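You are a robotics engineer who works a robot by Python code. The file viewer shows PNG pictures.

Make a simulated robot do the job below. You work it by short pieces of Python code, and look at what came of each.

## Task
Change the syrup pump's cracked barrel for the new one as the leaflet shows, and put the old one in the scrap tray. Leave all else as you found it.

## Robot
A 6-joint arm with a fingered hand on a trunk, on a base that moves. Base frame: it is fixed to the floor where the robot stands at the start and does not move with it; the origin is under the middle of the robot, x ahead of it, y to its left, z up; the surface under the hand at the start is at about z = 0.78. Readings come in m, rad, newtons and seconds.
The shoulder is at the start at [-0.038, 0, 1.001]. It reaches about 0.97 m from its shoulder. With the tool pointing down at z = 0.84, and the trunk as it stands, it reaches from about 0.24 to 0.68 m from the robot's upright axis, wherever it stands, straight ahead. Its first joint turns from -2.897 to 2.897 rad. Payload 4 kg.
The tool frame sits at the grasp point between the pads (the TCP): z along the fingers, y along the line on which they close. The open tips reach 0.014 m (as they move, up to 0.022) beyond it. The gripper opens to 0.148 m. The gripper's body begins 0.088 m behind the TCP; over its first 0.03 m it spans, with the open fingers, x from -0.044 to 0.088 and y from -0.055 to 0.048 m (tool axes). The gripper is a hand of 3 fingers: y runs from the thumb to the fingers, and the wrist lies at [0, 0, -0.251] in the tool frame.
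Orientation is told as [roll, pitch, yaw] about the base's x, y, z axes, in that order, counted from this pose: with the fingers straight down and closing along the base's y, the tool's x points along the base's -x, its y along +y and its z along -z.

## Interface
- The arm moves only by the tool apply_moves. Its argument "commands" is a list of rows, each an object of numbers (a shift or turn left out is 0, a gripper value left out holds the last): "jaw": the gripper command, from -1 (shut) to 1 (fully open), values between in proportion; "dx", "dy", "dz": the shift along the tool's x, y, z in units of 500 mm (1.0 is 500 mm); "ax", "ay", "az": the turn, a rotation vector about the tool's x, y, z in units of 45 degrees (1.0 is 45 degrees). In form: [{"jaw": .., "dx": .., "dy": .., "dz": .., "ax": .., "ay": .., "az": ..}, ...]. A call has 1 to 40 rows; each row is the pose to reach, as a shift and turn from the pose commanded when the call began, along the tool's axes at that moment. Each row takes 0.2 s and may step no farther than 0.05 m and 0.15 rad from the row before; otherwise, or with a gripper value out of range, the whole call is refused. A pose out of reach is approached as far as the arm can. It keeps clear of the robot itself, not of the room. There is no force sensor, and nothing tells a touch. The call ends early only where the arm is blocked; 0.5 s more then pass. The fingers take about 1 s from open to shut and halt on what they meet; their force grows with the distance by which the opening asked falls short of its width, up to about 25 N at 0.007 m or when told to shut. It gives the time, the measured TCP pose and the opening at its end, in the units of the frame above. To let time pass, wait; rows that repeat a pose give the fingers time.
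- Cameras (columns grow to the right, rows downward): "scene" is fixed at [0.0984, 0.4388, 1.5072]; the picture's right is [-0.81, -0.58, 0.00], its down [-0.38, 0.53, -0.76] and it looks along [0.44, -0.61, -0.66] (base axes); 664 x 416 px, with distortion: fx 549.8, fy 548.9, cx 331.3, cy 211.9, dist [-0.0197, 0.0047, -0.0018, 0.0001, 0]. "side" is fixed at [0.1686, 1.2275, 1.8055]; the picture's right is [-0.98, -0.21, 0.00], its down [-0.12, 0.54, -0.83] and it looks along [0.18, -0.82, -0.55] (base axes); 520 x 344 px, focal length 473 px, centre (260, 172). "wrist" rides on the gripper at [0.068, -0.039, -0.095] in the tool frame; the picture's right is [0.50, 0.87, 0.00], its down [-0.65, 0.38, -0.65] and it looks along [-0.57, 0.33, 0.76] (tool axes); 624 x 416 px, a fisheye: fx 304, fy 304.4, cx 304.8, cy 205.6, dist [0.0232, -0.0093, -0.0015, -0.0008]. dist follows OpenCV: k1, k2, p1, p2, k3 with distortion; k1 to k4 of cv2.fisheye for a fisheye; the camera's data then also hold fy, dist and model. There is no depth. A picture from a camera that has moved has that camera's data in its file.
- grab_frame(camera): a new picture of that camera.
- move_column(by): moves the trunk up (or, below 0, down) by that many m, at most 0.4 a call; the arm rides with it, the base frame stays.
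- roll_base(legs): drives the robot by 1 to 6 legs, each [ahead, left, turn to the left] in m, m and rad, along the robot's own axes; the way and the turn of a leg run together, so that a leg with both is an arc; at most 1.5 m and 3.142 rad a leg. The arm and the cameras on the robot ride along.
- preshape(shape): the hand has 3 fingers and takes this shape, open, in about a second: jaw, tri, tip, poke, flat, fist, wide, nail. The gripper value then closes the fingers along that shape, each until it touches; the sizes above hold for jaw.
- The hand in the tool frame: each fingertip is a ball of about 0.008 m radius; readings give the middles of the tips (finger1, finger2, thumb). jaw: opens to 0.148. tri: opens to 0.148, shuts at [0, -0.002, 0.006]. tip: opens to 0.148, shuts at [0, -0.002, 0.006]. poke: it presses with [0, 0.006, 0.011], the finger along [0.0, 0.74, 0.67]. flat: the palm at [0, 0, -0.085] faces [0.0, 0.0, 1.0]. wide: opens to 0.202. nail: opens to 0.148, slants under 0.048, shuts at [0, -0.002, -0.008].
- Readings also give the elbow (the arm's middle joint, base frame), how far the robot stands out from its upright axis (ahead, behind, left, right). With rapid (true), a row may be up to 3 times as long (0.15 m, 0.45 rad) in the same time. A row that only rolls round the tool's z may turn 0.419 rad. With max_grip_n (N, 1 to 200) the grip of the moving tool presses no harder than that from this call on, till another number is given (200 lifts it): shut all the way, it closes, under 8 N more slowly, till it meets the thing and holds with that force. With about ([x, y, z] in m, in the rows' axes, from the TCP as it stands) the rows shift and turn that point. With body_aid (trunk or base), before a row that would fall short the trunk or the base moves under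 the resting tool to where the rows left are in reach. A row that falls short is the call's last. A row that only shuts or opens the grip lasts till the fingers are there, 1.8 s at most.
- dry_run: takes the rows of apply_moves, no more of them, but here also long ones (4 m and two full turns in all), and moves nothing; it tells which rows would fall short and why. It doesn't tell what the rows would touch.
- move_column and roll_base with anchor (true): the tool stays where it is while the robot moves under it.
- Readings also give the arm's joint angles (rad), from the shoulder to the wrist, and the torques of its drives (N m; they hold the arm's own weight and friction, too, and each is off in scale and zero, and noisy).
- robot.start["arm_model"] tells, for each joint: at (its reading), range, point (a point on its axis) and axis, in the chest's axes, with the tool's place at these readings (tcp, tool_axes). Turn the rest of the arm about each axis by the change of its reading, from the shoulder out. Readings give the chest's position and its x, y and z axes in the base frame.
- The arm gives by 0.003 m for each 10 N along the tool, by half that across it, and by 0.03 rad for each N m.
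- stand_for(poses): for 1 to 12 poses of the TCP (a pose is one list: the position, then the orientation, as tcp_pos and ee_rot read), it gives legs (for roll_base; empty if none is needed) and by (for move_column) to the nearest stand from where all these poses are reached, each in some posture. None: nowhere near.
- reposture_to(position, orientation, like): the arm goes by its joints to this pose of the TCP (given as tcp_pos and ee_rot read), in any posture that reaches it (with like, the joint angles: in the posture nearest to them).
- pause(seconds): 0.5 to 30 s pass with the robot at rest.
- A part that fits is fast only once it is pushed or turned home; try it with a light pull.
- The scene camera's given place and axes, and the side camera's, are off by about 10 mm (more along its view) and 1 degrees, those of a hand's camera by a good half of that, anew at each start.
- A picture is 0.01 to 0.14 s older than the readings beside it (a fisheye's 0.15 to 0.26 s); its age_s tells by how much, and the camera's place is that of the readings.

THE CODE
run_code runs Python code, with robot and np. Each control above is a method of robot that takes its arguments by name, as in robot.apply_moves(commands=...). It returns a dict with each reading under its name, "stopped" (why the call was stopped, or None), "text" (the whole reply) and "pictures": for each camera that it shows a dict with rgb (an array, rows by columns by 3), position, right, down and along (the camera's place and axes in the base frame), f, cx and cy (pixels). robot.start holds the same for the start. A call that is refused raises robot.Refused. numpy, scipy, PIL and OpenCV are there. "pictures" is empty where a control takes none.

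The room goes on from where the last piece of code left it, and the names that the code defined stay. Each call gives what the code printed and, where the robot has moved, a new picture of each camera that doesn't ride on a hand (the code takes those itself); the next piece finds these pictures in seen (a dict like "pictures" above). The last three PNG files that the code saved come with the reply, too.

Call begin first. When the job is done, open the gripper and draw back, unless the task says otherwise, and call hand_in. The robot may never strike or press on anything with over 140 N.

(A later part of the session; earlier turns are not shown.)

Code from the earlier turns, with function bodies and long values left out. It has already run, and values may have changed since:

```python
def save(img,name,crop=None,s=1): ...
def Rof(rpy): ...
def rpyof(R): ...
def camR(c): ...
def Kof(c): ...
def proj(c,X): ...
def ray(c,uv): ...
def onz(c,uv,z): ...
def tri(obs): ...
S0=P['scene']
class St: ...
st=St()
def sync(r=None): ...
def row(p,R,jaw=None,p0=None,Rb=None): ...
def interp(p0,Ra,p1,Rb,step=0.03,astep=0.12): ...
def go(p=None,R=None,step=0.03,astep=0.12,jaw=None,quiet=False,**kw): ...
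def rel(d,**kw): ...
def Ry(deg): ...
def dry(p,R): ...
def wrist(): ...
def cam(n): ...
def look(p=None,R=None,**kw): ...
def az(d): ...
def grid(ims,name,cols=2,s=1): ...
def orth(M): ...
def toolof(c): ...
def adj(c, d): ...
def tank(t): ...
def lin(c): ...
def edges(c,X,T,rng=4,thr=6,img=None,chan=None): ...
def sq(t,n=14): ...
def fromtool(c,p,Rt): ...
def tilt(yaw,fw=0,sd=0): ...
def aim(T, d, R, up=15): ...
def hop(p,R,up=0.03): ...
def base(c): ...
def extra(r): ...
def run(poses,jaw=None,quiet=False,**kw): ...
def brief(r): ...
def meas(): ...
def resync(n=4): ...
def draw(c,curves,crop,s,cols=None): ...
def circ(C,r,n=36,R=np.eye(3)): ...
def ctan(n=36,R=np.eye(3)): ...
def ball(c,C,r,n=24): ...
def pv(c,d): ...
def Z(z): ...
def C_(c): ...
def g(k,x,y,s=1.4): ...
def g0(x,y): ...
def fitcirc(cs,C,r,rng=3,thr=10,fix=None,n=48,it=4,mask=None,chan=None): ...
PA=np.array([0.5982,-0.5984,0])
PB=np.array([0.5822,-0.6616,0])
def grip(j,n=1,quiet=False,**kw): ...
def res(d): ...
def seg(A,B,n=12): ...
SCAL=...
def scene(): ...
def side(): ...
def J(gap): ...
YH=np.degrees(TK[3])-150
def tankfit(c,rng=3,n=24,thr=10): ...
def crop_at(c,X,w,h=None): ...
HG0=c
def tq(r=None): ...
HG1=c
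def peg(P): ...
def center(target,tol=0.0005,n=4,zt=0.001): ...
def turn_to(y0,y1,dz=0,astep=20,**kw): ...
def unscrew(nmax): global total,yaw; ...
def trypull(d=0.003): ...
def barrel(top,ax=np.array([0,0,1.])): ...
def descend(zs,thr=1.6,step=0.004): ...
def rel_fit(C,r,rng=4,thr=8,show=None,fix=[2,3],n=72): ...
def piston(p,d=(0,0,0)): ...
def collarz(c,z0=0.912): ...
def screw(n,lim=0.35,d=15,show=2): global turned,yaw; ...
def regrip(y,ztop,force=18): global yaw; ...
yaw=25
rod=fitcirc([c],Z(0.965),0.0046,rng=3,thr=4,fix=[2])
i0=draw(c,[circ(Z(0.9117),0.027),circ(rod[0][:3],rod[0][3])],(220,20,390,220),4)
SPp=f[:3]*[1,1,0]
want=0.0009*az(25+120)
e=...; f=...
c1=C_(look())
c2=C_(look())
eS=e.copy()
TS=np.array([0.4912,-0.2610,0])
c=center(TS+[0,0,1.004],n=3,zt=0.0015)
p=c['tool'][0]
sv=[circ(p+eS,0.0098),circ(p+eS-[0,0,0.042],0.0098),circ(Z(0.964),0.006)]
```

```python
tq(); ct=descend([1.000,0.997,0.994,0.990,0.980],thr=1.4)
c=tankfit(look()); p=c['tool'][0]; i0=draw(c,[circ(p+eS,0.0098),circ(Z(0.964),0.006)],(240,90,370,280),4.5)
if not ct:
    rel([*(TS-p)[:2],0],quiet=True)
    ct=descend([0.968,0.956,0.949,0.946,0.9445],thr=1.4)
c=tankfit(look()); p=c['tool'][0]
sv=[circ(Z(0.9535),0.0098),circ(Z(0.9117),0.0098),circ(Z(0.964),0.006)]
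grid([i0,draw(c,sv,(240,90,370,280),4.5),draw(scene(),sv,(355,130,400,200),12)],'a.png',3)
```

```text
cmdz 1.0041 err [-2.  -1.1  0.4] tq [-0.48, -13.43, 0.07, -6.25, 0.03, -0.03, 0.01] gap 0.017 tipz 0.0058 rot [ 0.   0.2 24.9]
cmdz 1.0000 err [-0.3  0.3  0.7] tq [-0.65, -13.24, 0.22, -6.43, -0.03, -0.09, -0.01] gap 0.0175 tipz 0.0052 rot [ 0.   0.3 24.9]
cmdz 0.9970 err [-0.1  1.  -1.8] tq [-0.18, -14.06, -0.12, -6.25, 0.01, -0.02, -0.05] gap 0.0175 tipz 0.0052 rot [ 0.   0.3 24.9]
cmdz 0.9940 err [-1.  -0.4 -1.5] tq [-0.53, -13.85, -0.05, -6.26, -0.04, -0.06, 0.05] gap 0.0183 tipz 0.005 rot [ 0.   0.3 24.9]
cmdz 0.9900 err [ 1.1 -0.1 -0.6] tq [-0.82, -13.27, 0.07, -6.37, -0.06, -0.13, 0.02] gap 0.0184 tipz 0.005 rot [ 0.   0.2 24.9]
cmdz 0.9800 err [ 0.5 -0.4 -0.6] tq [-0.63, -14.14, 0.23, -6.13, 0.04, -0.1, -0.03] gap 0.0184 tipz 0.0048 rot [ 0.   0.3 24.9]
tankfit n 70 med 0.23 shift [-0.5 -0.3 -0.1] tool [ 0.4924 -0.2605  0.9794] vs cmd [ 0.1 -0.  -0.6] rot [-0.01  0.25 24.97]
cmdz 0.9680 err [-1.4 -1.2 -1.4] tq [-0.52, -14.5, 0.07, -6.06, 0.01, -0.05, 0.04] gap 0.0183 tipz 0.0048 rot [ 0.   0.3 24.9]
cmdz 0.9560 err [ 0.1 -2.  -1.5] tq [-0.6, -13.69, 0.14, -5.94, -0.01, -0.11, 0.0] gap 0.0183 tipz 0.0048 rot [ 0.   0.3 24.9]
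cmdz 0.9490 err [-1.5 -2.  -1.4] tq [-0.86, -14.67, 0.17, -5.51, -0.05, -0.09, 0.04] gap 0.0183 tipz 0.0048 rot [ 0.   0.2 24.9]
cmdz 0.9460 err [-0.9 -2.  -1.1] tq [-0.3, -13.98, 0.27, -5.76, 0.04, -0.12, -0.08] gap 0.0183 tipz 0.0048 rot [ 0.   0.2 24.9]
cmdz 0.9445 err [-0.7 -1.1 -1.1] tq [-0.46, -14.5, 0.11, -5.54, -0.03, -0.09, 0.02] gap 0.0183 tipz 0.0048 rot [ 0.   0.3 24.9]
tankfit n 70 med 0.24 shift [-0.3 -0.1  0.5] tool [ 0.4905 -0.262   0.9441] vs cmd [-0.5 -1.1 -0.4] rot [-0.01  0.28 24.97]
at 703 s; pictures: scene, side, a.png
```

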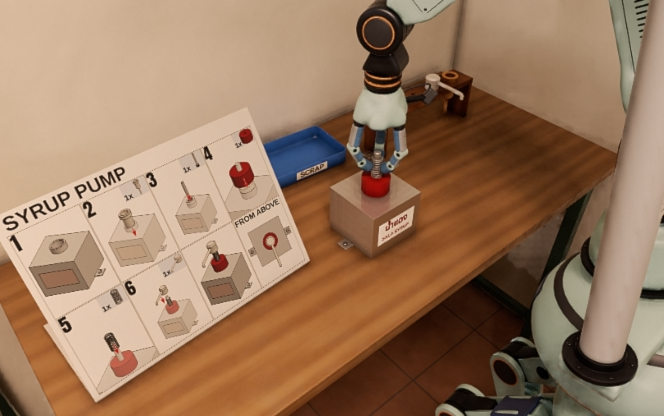

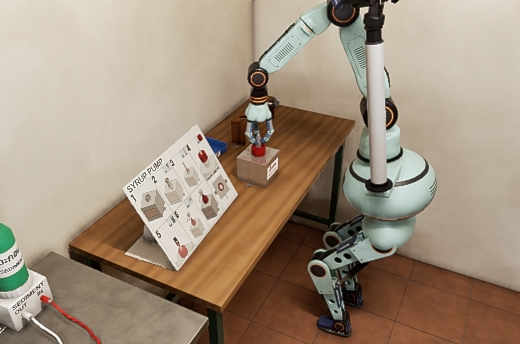

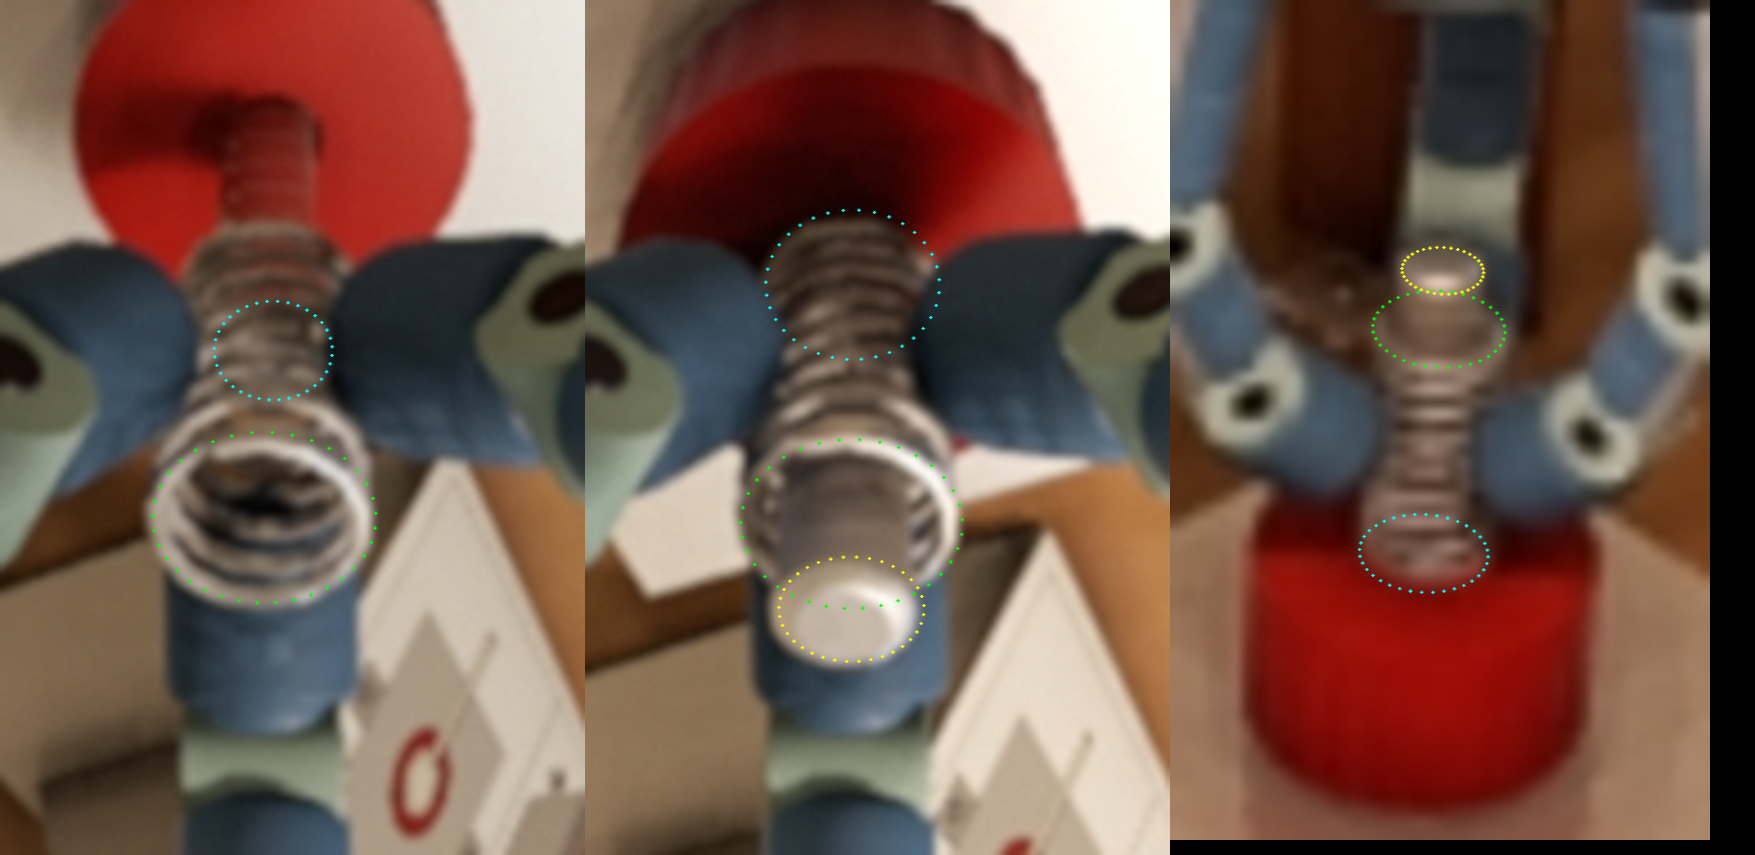

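```python
grip(J(0.028)); grip(J(0.045)); rel([0,0,0.055],step=0.01,quiet=True)
ca=tankfit(look()); print(fitcirc([ca],Z(0.965),0.0045,rng=3,thr=4,fix=[2]))
turn_to(25,YH,astep=15); yaw=YH
cb=tankfit(look()); print(fitcirc([cb],Z(0.965),0.0045,rng=3,thr=4,fix=[2])); rod=fitcirc([ca,cb],Z(0.965),0.0045,rng=3,thr=4); print(rod)
sv=[circ(Z(0.9535),0.0098),circ(rod[0][:3],rod[0][3])]
i0=[draw(k,sv,(235,50,375,220),4) for k in (ca,cb)]
rel([0,0,0.02],quiet=True); go(PB+[0,0,1.0],step=0.025,jaw=J(0.056),quiet=True); go(PB+[0,0,0.96],step=0.015,quiet=True); resync(4); go(PB+[0,0,0.95],Ry(YH),step=0.01)
c,f,e=rel_fit(PB+[0,0,0.917],0.0138,rng=2.5,thr=4)
grid(i0+[draw(c,[circ(f[:3],f[3]),circ(f[:3]-[0,0,0.029],0.016)],(235,50,375,220),4)],'a.png',3)
```

```text
jaw -0.6216216216216216 gap 0.0277 [[0.018, 0.0109, 0.0045], [-0.0184, 0.011, 0.0058], [-0.0007, -0.0204, 0.0062]] [0.4905, -0.2621, 0.9435]
jaw -0.3918918918918919 gap 0.0456 [[0.0255, 0.0154, 0.0043], [-0.026, 0.0149, 0.0057], [-0.0008, -0.0301, 0.0065]] [0.4905, -0.2621, 0.9435]
tankfit n 77 med 0.19 shift [-0.6  0.3  0.4] tool [ 0.4907 -0.2629  0.9999] vs cmd [-0.4 -1.9  0.4] rot [ 0.01  0.22 24.99]
(array([ 0.4906, -0.2607,  0.965 ,  0.0045]), np.float64(0.25), 47)
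tankfit n 74 med 0.25 shift [-0.9  0.1  0.7] tool [ 0.4901 -0.261   0.9999] vs cmd [-1.  -0.   0.4] rot [   0.03    0.02 -164.53]
(array([ 0.4911, -0.2609,  0.965 ,  0.0057]), np.float64(0.42), 48)
(array([ 0.4903, -0.2605,  0.9659,  0.005 ]), np.float64(0.32), 78)
resync [ 0.0001 -0.0002  0.0001] [0.0005 0.0003 0.0003] [-0.0101 -0.008   0.141 ]
t 719.9 tcp [0.5825, -0.6621, 0.951] err mm [ 0.3 -0.5  1. ] rot [  -0.1    0.  -164.5] gap 0.0569 stop None
tool [ 0.5822 -0.6619  0.9501] obj (array([ 0.58  , -0.6629,  0.917 ,  0.0138]), np.float64(0.42), 65) obj-tool mm [ -2.2  -1.  -33.1]
at 720 s; pictures: scene, side, a.png
```

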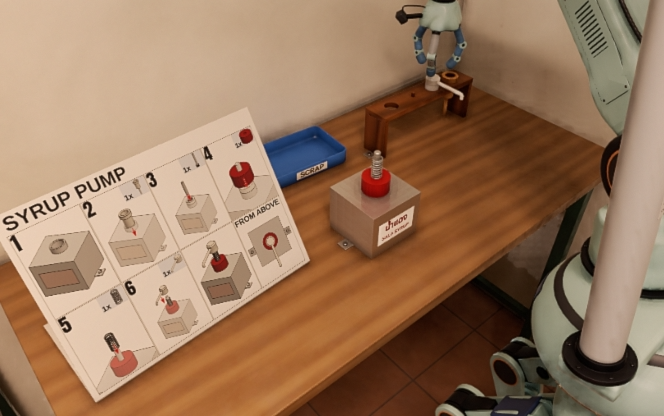

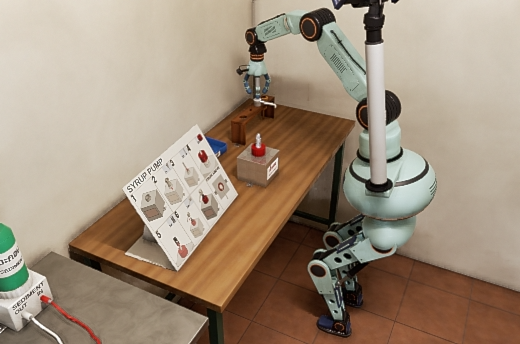

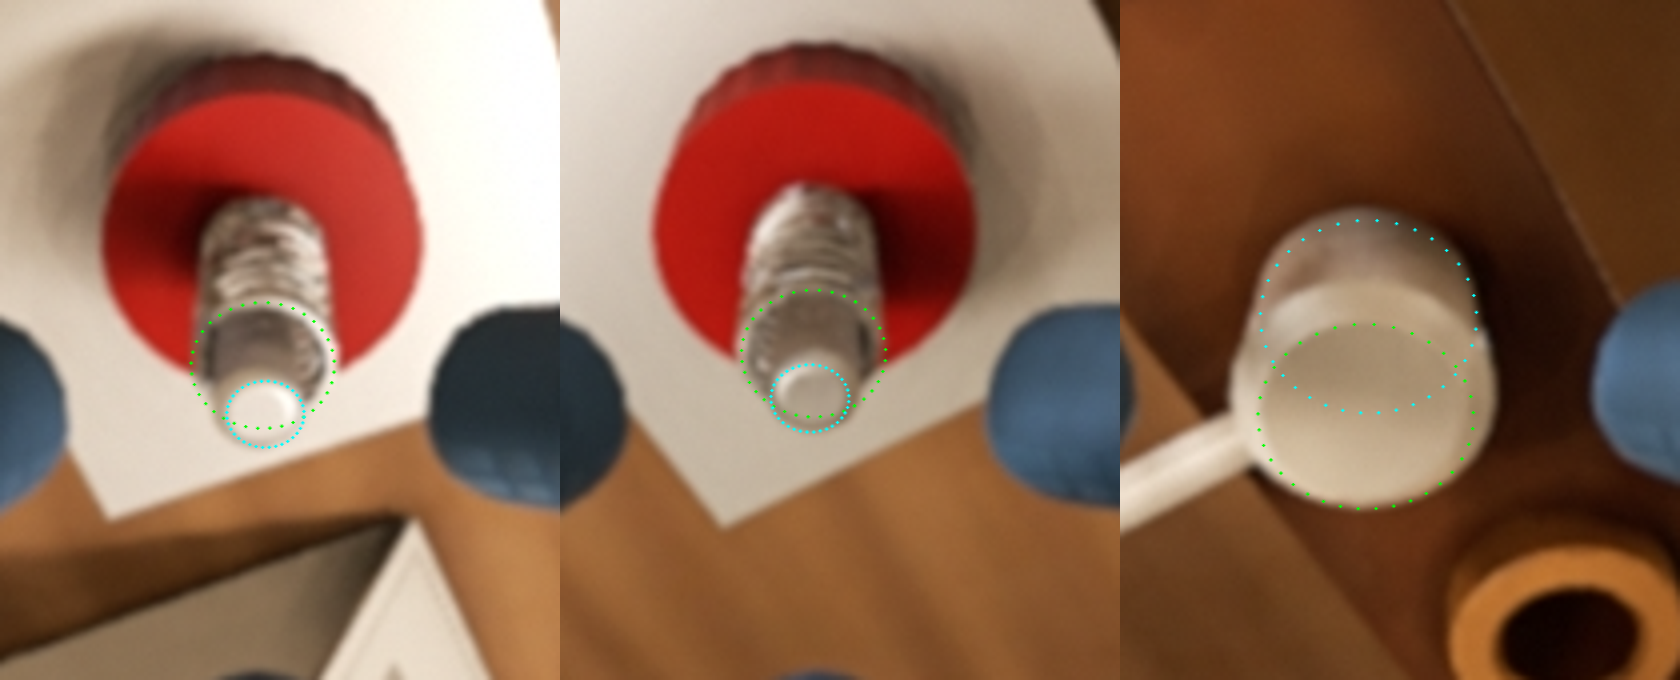

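```python
rel([-0.0010,0.0002,-0.044],step=0.008,quiet=True); grip(J(0.044))
def headc(P): return [circ(P,0.016),circ(P+[0,0,0.026],0.0172),circ(P+[0,0,0.0295],0.0135)]
c=C_(look()); p=c['tool'][0]; print(p)
f=fitcirc([c],p+[0,0,0.0075],0.0172,rng=5,thr=6,fix=[2],n=72); print(f,(f[0][:3]-p)*1000)
grid([draw(c,headc(np.array([p[0],p[1],0.8875])),(210,90,400,270),4.5),draw(scene(),headc(np.array([p[0],p[1],0.8875])),(405,50,475,115),12)],'a.png')
```

```text
jaw -0.4054054054054054 gap 0.0425 [[0.0221, 0.0129, 0.0057], [-0.0224, 0.0132, 0.0042], [0.0, -0.0276, 0.0043]] [0.5804, -0.6632, 0.9047]
[ 0.5794 -0.6639  0.9048]
(array([ 0.5801, -0.6626,  0.9123,  0.0174]), np.float64(0.17), 72) [0.6971 1.3019 7.5   ]
at 724 s; pictures: scene, side, a.png
```

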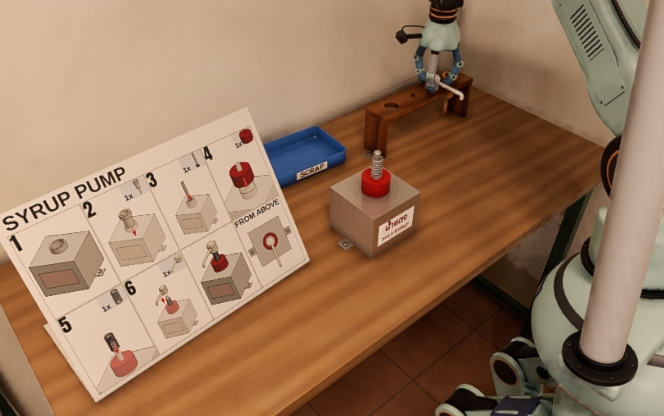

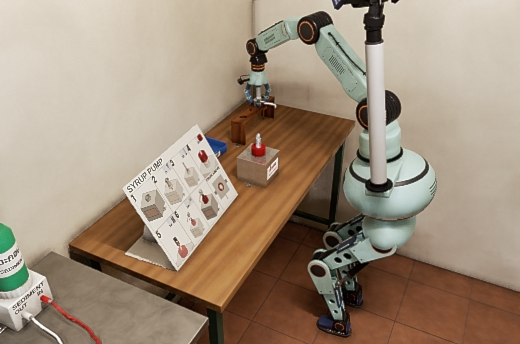

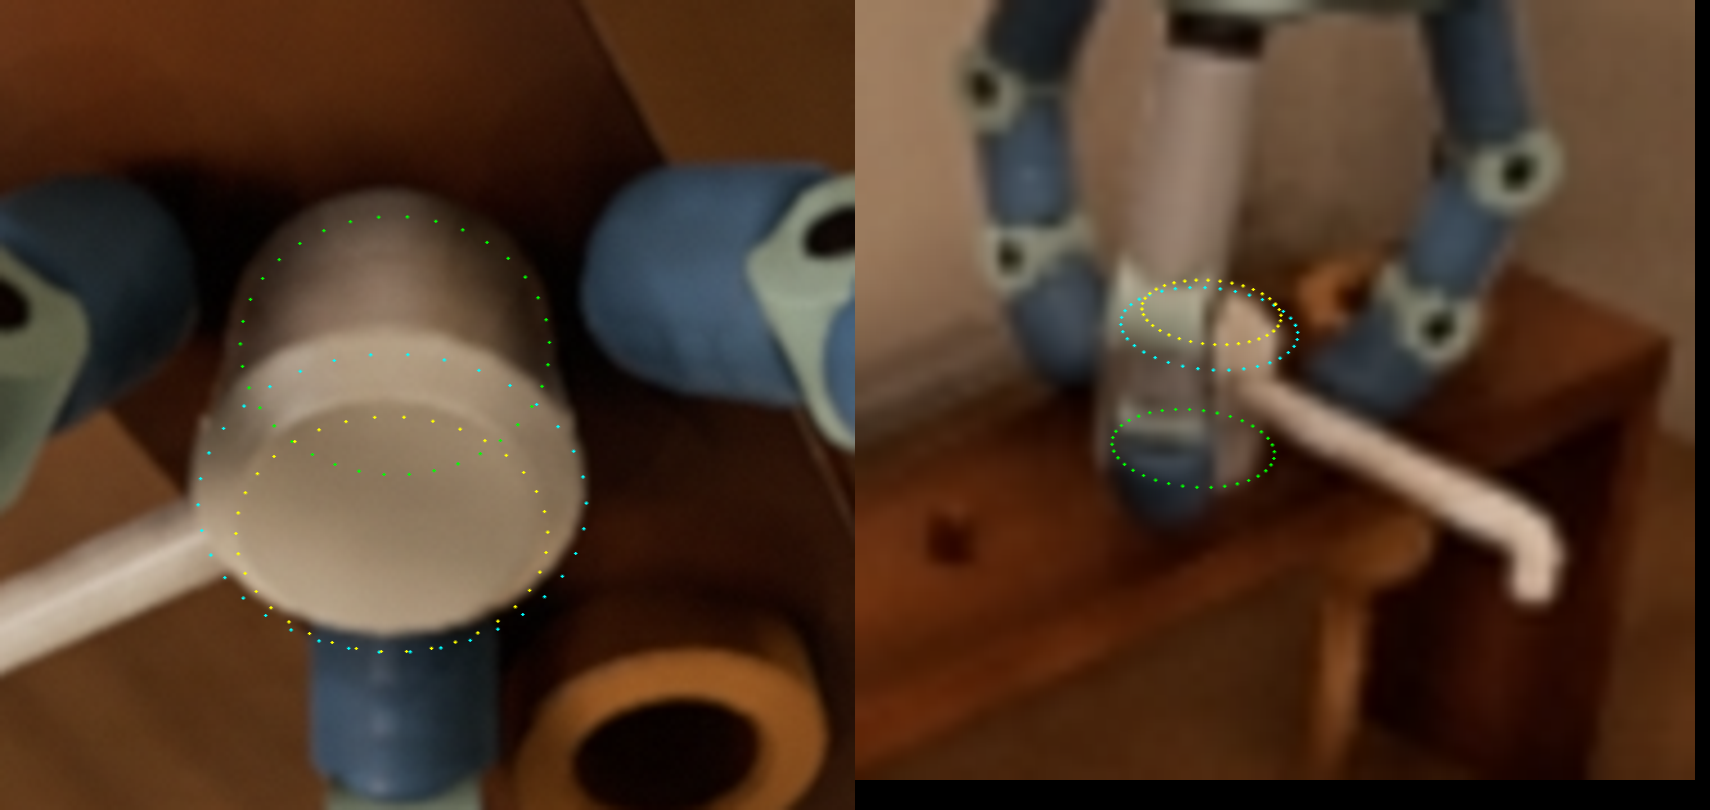

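```python
rel([0.0014,0.0017,0.0003],quiet=True); c0=C_(look()); p=c0['tool'][0]
f=fitcirc([c0],p+[0,0,0.008],0.0174,rng=5,thr=6,fix=[3],n=72); print(p,f,(f[0][:3]-p)*1000)
grip(-1,max_grip_n=22); c1=C_(look()); tq()
rel([0,0,0.03],step=0.005,quiet=True); c2=C_(look()); p2=c2['tool'][0]
f=fitcirc([c2],p2+[0,0,0.008],0.0174,rng=5,thr=6,fix=[3],n=72); print(p2,f,(f[0][:3]-p2)*1000)
grid([draw(k,headc(k['tool'][0]+[0,0,-0.018]),(160,90,400,290),2.7) for k in (c0,c1,c2,HG1)],'a.png')
```

```text
[ 0.5816 -0.6613  0.9045] (array([ 0.5804, -0.6626,  0.9131,  0.0174]), np.float64(0.16), 71) [-1.1848 -1.2448  8.659 ]
jaw -1 gap 0.0274 [[0.0194, 0.0117, 0.0057], [-0.0179, 0.0111, 0.0065], [-0.0004, -0.0201, 0.0045]] [0.5808, -0.6613, 0.9044]
cmdz 0.9063 err [-1.8 -1.6 -1.8] tq [1.38, -23.49, 0.1, -6.8, 0.06, -0.04, 0.05] gap 0.0274 tipz 0.0056 rot [  -0.1    0.  -164.5]
[ 0.5826 -0.659   0.9359] (array([ 0.5823, -0.6602,  0.9456,  0.0174]), np.float64(0.23), 72) [-0.2482 -1.2454  9.676 ]
at 729 s; pictures: scene, side, a.png
```

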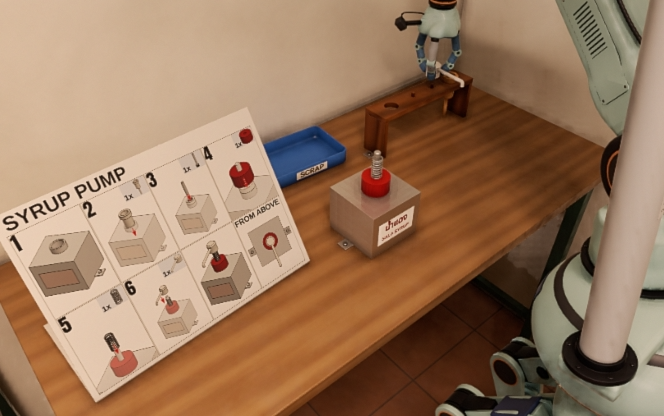

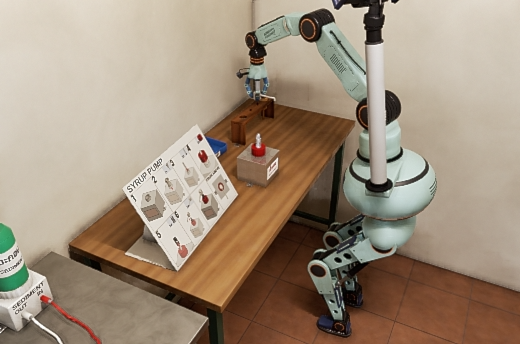

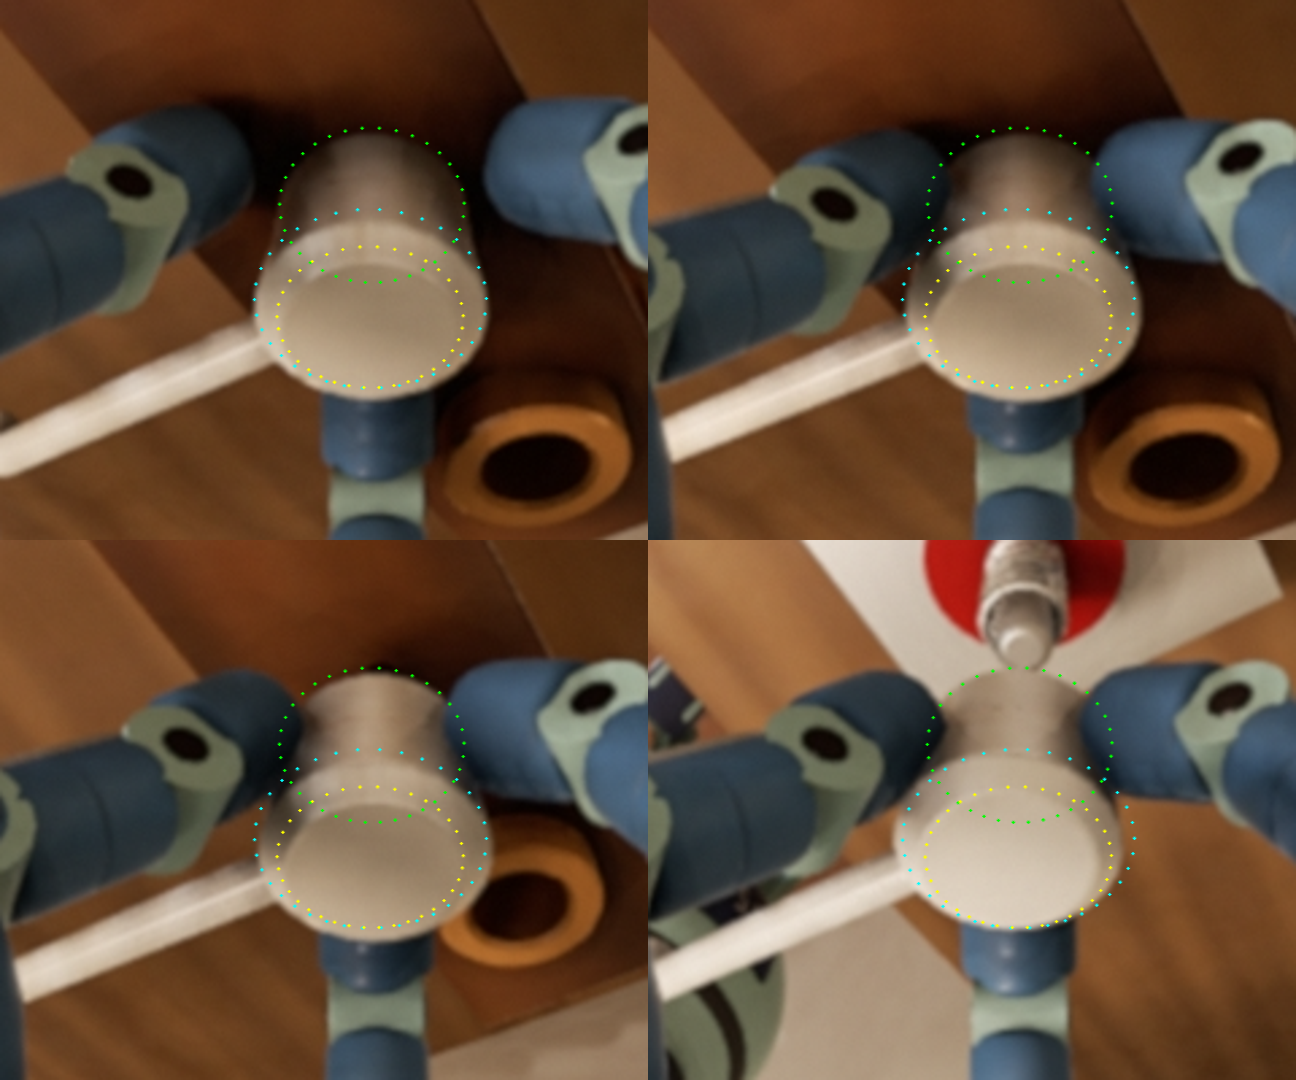

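```python
go([*st.p[:2],1.02],step=0.015,quiet=True); go(Z(1.025),step=0.02,quiet=True)
RT=np.array([0.4907,-0.2607,0]); eH=np.array([-0.0002,-0.0008,0]); center(RT-eH+[0,0,1.015],n=2); c=center(RT-eH+[0,0,1.005],n=2,zt=0.002); p=c['tool'][0]
f=fitcirc([c],p+[0,0,0.009],0.0174,rng=5,thr=4,fix=[3],n=72); print(f,(f[0][:3]-p)*1000)
Hb=p+eH+[0,0,-0.0168]
def spout(Hb,a=165.4): return np.array([Hb+az(a)*t+[0,0,0.019] for t in np.linspace(0.02,0.09,15)])
s=scene()
grid([draw(c,headc(Hb)+[circ(RT+[0,0,0.964],0.006),spout(Hb)],(150,90,380,290),4),draw(s,headc(Hb)+[circ(RT+[0,0,0.964],0.006),spout(Hb)],(355,110,430,180),11.5)],'a.png')
```

```text
tankfit n 78 med 0.17 shift [-0.   0.2 -0.3] tool [ 0.4884 -0.2603  1.0255] vs cmd [-1.9  0.6  0.5] rot [  -0.05    0.06 -164.5 ]
tankfit n 67 med 0.16 shift [-0.4  0.3  0. ] tool [ 0.4904 -0.2597  1.0149] vs cmd [-2.2  0.8 -0.7] rot [  -0.01   -0.03 -164.5 ]
tankfit n 68 med 0.15 shift [-0.5  0.3  0.1] tool [ 0.4904 -0.2597  1.015 ] vs cmd [-2.2  0.8 -0.5] rot [  -0.01   -0.03 -164.5 ]
tankfit n 64 med 0.14 shift [-0.4  0.1  0.5] tool [ 0.4922 -0.2599  1.0062] vs cmd [-0.8  0.8 -0.4] rot [  -0.03   -0.01 -164.51]
(array([ 0.4911, -0.2619,  1.015 ,  0.0174]), np.float64(0.21), 72) [-1.0431 -1.929   8.871 ]
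at 738 s; pictures: scene, side, a.png
```

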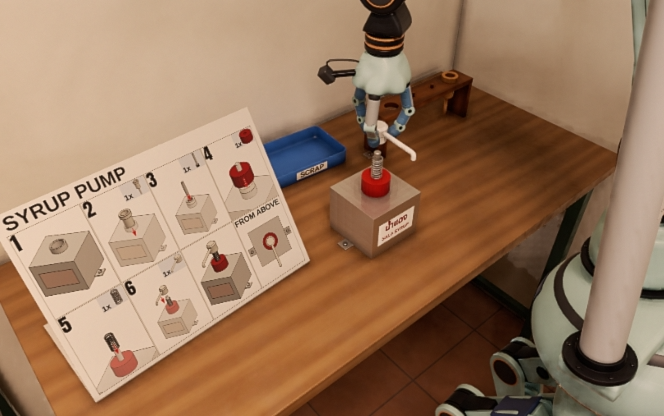

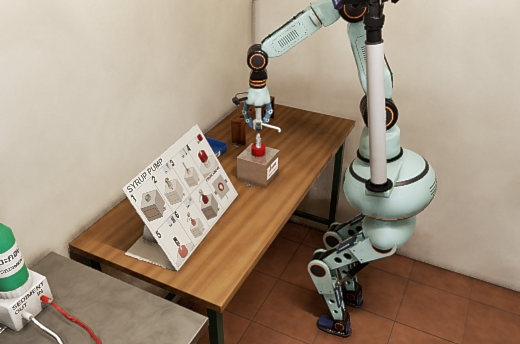

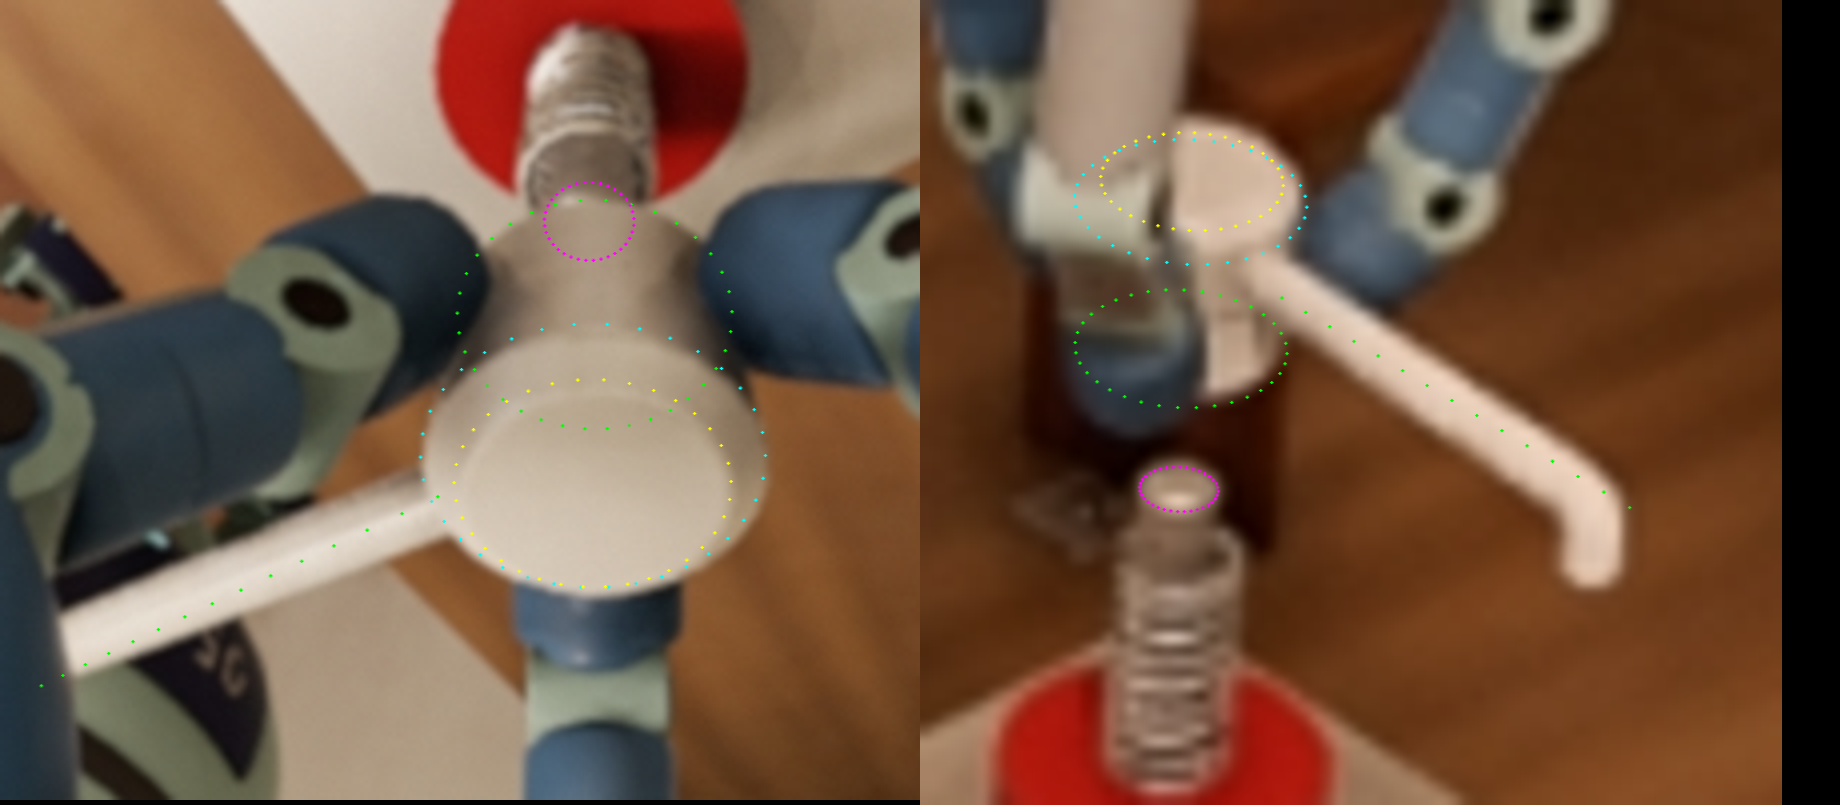

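```python
turn_to(YH,YH+1.2); yaw=YH+1.2
rel([-0.0009,0,-0.016],step=0.005,quiet=True); c=center(RT-eH+[0,0,0.987],n=4,tol=0.0005,zt=0.002); tq(); z=st.p[2]-c['tool'][0][2]
ct=descend([zz+z for zz in [0.984,0.982,0.980,0.978,0.976,0.974,0.972,0.970,0.9685,0.967]],thr=1.6)
c=tankfit(look()); Hb=Z(0.953); s=scene()
grid([draw(c,headc(Hb)+[spout(Hb)],(150,90,380,290),4),draw(s,headc(Hb)+[spout(Hb)],(355,120,430,190),11.5)],'a.png')
```

```text
tankfit n 63 med 0.15 shift [-0.3  0.5 -0.2] tool [ 0.4917 -0.261   0.9917] vs cmd [-0.4 -0.3  1.2] rot [  -0.04    0.   -163.51]
tankfit n 58 med 0.15 shift [-0.8  0.4  0.4] tool [ 0.4911 -0.2595  0.9863] vs cmd [-0.3  0.1  0. ] rot [  -0.03   -0.01 -163.53]
cmdz 0.9863 err [ 0.4 -0.1  0. ] tq [-0.39, -13.93, -0.08, -6.37, 0.07, -0.04, -0.02] gap 0.0276 tipz 0.0053 rot [  -0.1    0.  -163.5]
cmdz 0.9840 err [-0.5 -0.4 -1. ] tq [-0.64, -13.34, 0.28, -6.07, 0.05, -0.14, 0.0] gap 0.0277 tipz 0.0053 rot [  -0.1    0.  -163.5]
cmdz 0.9820 err [1.2 0.3 0.6] tq [-0.5, -13.46, 0.44, -5.95, 0.05, -0.11, 0.0] gap 0.0273 tipz 0.0053 rot [  -0.1    0.  -163.5]
cmdz 0.9800 err [ 0.2 -0.9 -0.5] tq [-0.48, -13.71, 0.16, -6.11, 0.03, -0.1, 0.01] gap 0.0273 tipz 0.0053 rot [  -0.1    0.  -163.5]
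cmdz 0.9780 err [1.1 0.9 0.3] tq [-0.71, -14.15, 0.22, -6.47, 0.18, -0.49, 0.01] gap 0.0276 tipz 0.0053 rot [  -0.1   -0.1 -163.5]
cmdz 0.9760 err [-0.8  0.3  0.9] tq [-0.95, -12.81, 0.38, -5.77, 0.27, -0.33, -0.02] gap 0.0274 tipz 0.0053 rot [   0.     0.  -163.5]
cmdz 0.9740 err [ 0.  -0.3  0.9] tq [-0.34, -12.82, 0.06, -6.4, 0.2, -0.55, -0.05] gap 0.0277 tipz 0.0047 rot [  -0.1   -0.1 -163.5]
cmdz 0.9720 err [-0.6 -0.5  2.7] tq [-0.5, -12.96, 0.42, -5.9, 0.0, -0.5, -0.02] gap 0.0277 tipz 0.0047 rot [  -0.1    0.  -163.5]
cmdz 0.9700 err [ 0.1 -0.3  3.3] tq [-0.24, -11.6, 0.21, -4.84, 0.01, -0.35, 0.01] gap 0.0277 tipz 0.0047 rot [  -0.1    0.  -163.5]
contact
tankfit n 64 med 0.2 shift [-0.1  0.9  0. ] tool [ 0.4913 -0.26    0.9732] vs cmd [-0.  -0.3  3.2] rot [  -0.02    0.02 -163.48]
at 746 s; pictures: scene, side, a.png
```

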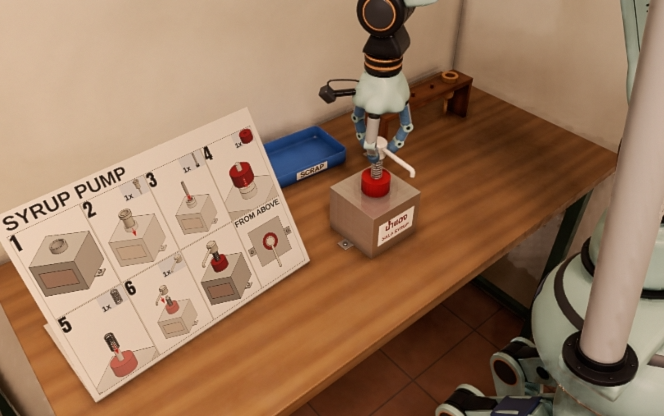

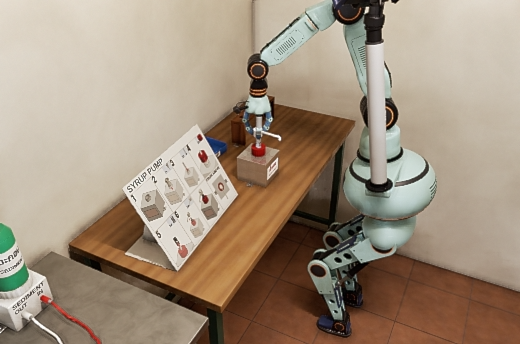

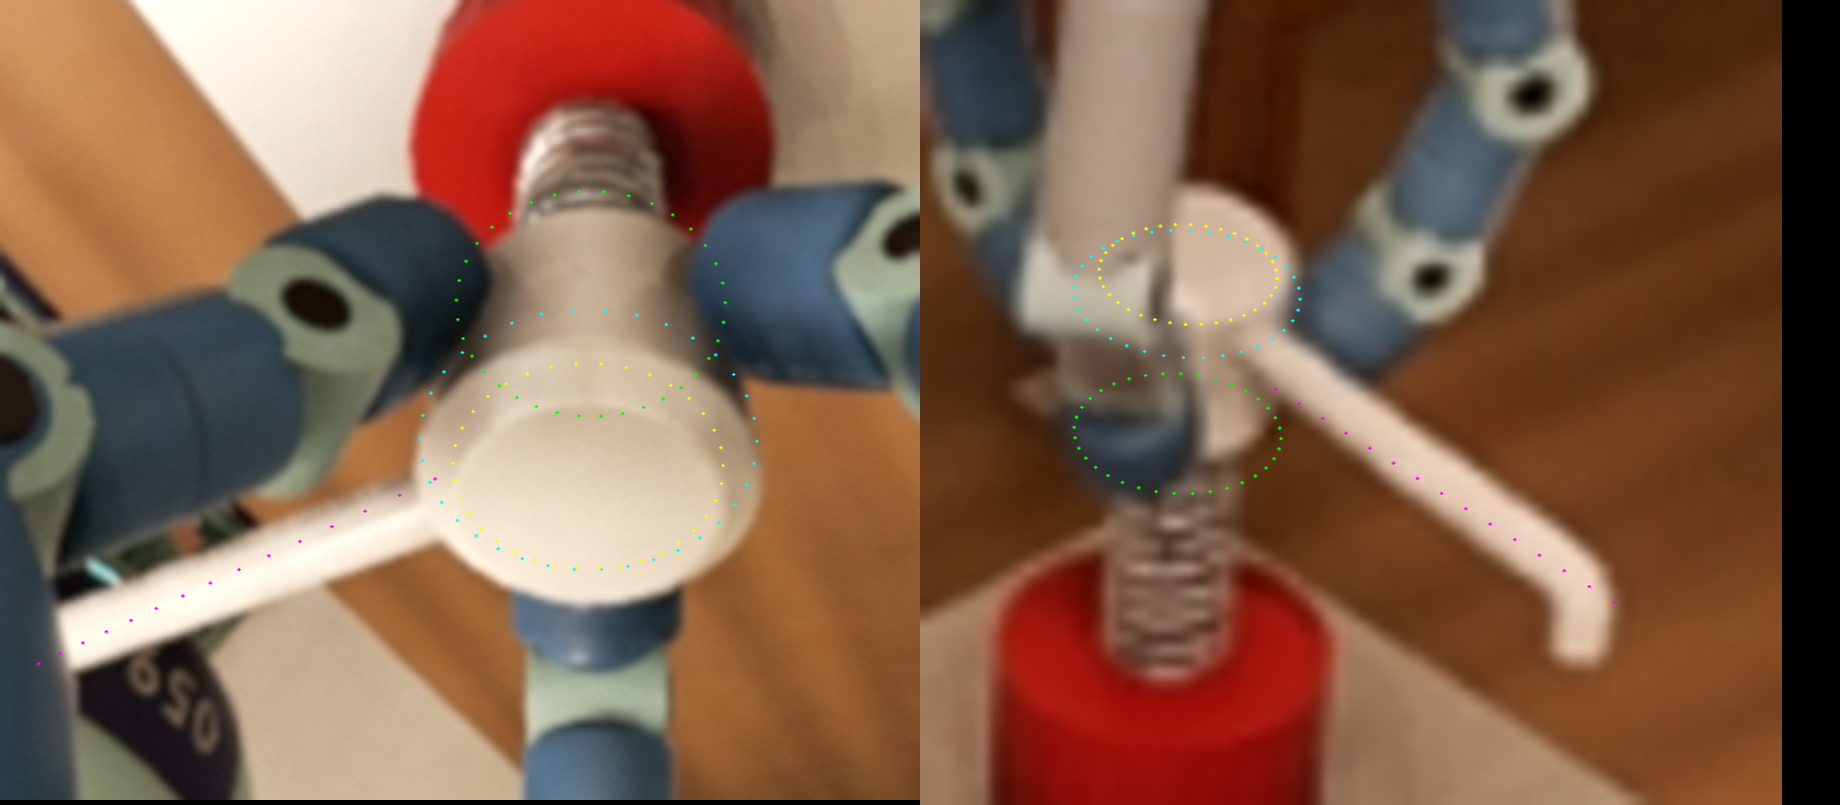

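```python
for i in range(8):
    rel([0,0,-0.0015],quiet=True); tq()
    if st.r['joint torques'][1]>-3.0: break
    if st.r['tcp_pos'][2]<0.9695 and st.r['joint torques'][1]>-7: break
c=tankfit(look()); s=scene()
grid([draw(c,headc(Hb)+[spout(Hb)],(150,90,380,290),4),draw(s,headc(Hb)+[spout(Hb)],(355,120,430,190),11.5)],'a.png')
```

```text
cmdz 0.9685 err [ 0.8 -0.1  3.5] tq [-1.26, -10.43, -0.08, -5.24, 0.09, -0.81, 0.0] gap 0.0278 tipz 0.0047 rot [  -0.1    0.  -163.5]
cmdz 0.9670 err [-0.4  0.1  4.4] tq [-1.29, -9.33, 0.18, -4.09, 0.34, -0.73, 0.01] gap 0.0278 tipz 0.0042 rot [   0.     0.  -163.5]
cmdz 0.9655 err [-0.7 -0.5  3.5] tq [-0.53, -10.06, -0.02, -4.92, 0.14, -0.93, -0.02] gap 0.028 tipz 0.0044 rot [  -0.1    0.  -163.5]
cmdz 0.9640 err [ 0.3 -0.6  5.4] tq [-0.99, -10.21, 0.23, -4.72, 0.11, -0.77, 0.03] gap 0.0282 tipz 0.0046 rot [  -0.1    0.  -163.5]
cmdz 0.9625 err [-0.3 -0.3  4.6] tq [-0.22, -9.8, 0.05, -3.51, 0.18, -0.31, -0.03] gap 0.0283 tipz 0.0046 rot [  -0.1    0.  -163.5]
cmdz 0.9610 err [-0.3 -0.2  5.7] tq [-0.63, -7.39, 0.13, -2.7, 0.11, -0.78, 0.04] gap 0.0287 tipz 0.0046 rot [   0.     0.1 -163.5]
cmdz 0.9595 err [-0.6 -0.4  7.1] tq [-0.22, -7.69, 0.22, -2.16, 0.19, -0.52, -0.05] gap 0.029 tipz 0.0046 rot [   0.     0.1 -163.5]
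cmdz 0.9580 err [-1.1 -1.1  6.1] tq [-0.42, -6.77, -0.03, -1.34, 0.13, -0.39, -0.05] gap 0.0292 tipz 0.0046 rot [   0.1    0.2 -163.6]
tankfit n 62 med 0.23 shift [0.2 0.6 0.5] tool [ 0.491  -0.2595  0.9657] vs cmd [-0.3  0.1  7.7] rot [   0.09    0.2  -163.6 ]
at 750 s; pictures: scene, side, a.png
```

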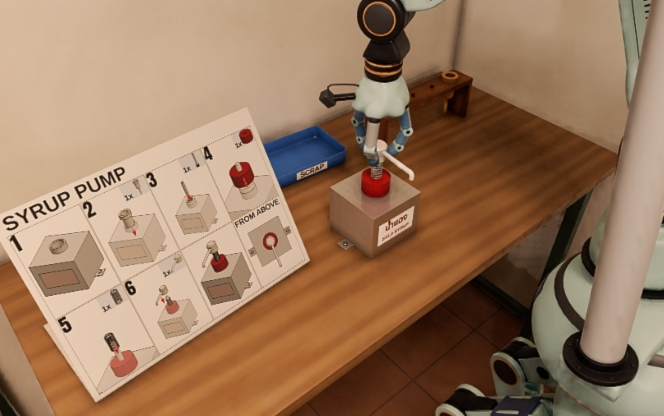

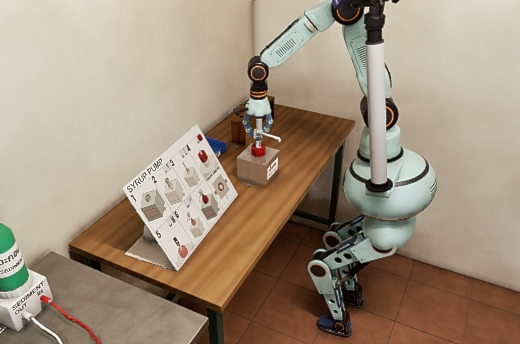

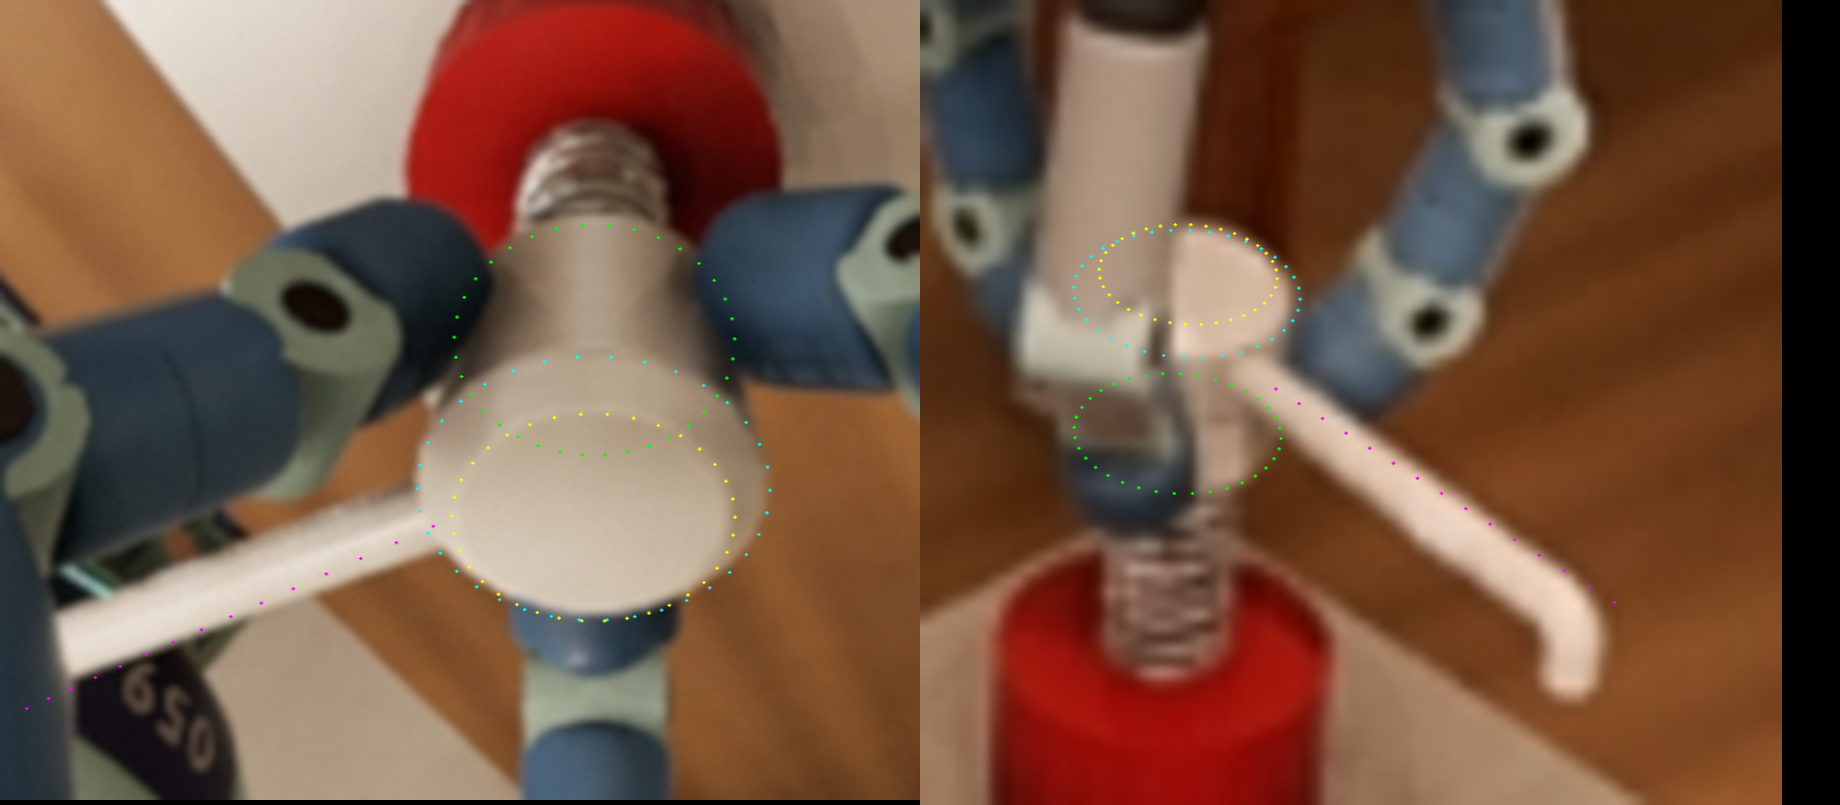

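```python
go([*st.p[:2],0.9665],step=0.003,quiet=True); tq(); cS=tankfit(look()); sS=scene()
go([*st.p[:2],0.9865],step=0.003,quiet=True); tq(); c=tankfit(look()); s=scene()
mod=headc(Hb)+[spout(Hb)]
grid([draw(adj(S0,SCAL),mod,(355,120,430,190),7.5),draw(sS,mod,(355,120,430,190),7.5),draw(s,[circ(RT+[0,0,0.964],0.006)],(355,120,430,190),7.5),draw(HG0,mod,(150,90,380,290),2.45),draw(cS,mod,(150,90,380,290),2.45),draw(c,[circ(RT+[0,0,0.964],0.006)],(190,70,420,270),2.45)],'a.png',3)
```

```text
cmdz 0.9665 err [ 0.  -0.2 -1.1] tq [-1.08, -13.97, 0.28, -6.55, 0.21, -0.42, -0.01] gap 0.029 tipz 0.0051 rot [  -0.1   -0.1 -163.5]
tankfit n 62 med 0.19 shift [ 0.3 -0.1  1. ] tool [ 0.4913 -0.2593  0.9669] vs cmd [-0.1  0.4  0.4] rot [  -0.     -0.11 -163.5 ]
cmdz 0.9865 err [-0.4  0.1 -0.7] tq [-0.6, -14.35, 0.24, -6.9, 0.05, -0.05, 0.01] gap 0.0289 tipz 0.0051 rot [  -0.1   -0.1 -163.5]
tankfit n 59 med 0.17 shift [ 0.6 -0.1  0.5] tool [ 0.4913 -0.2594  0.9869] vs cmd [-0.1  0.2  0.4] rot [  -0.05   -0.03 -163.5 ]
at 754 s; pictures: scene, side, a.png
```

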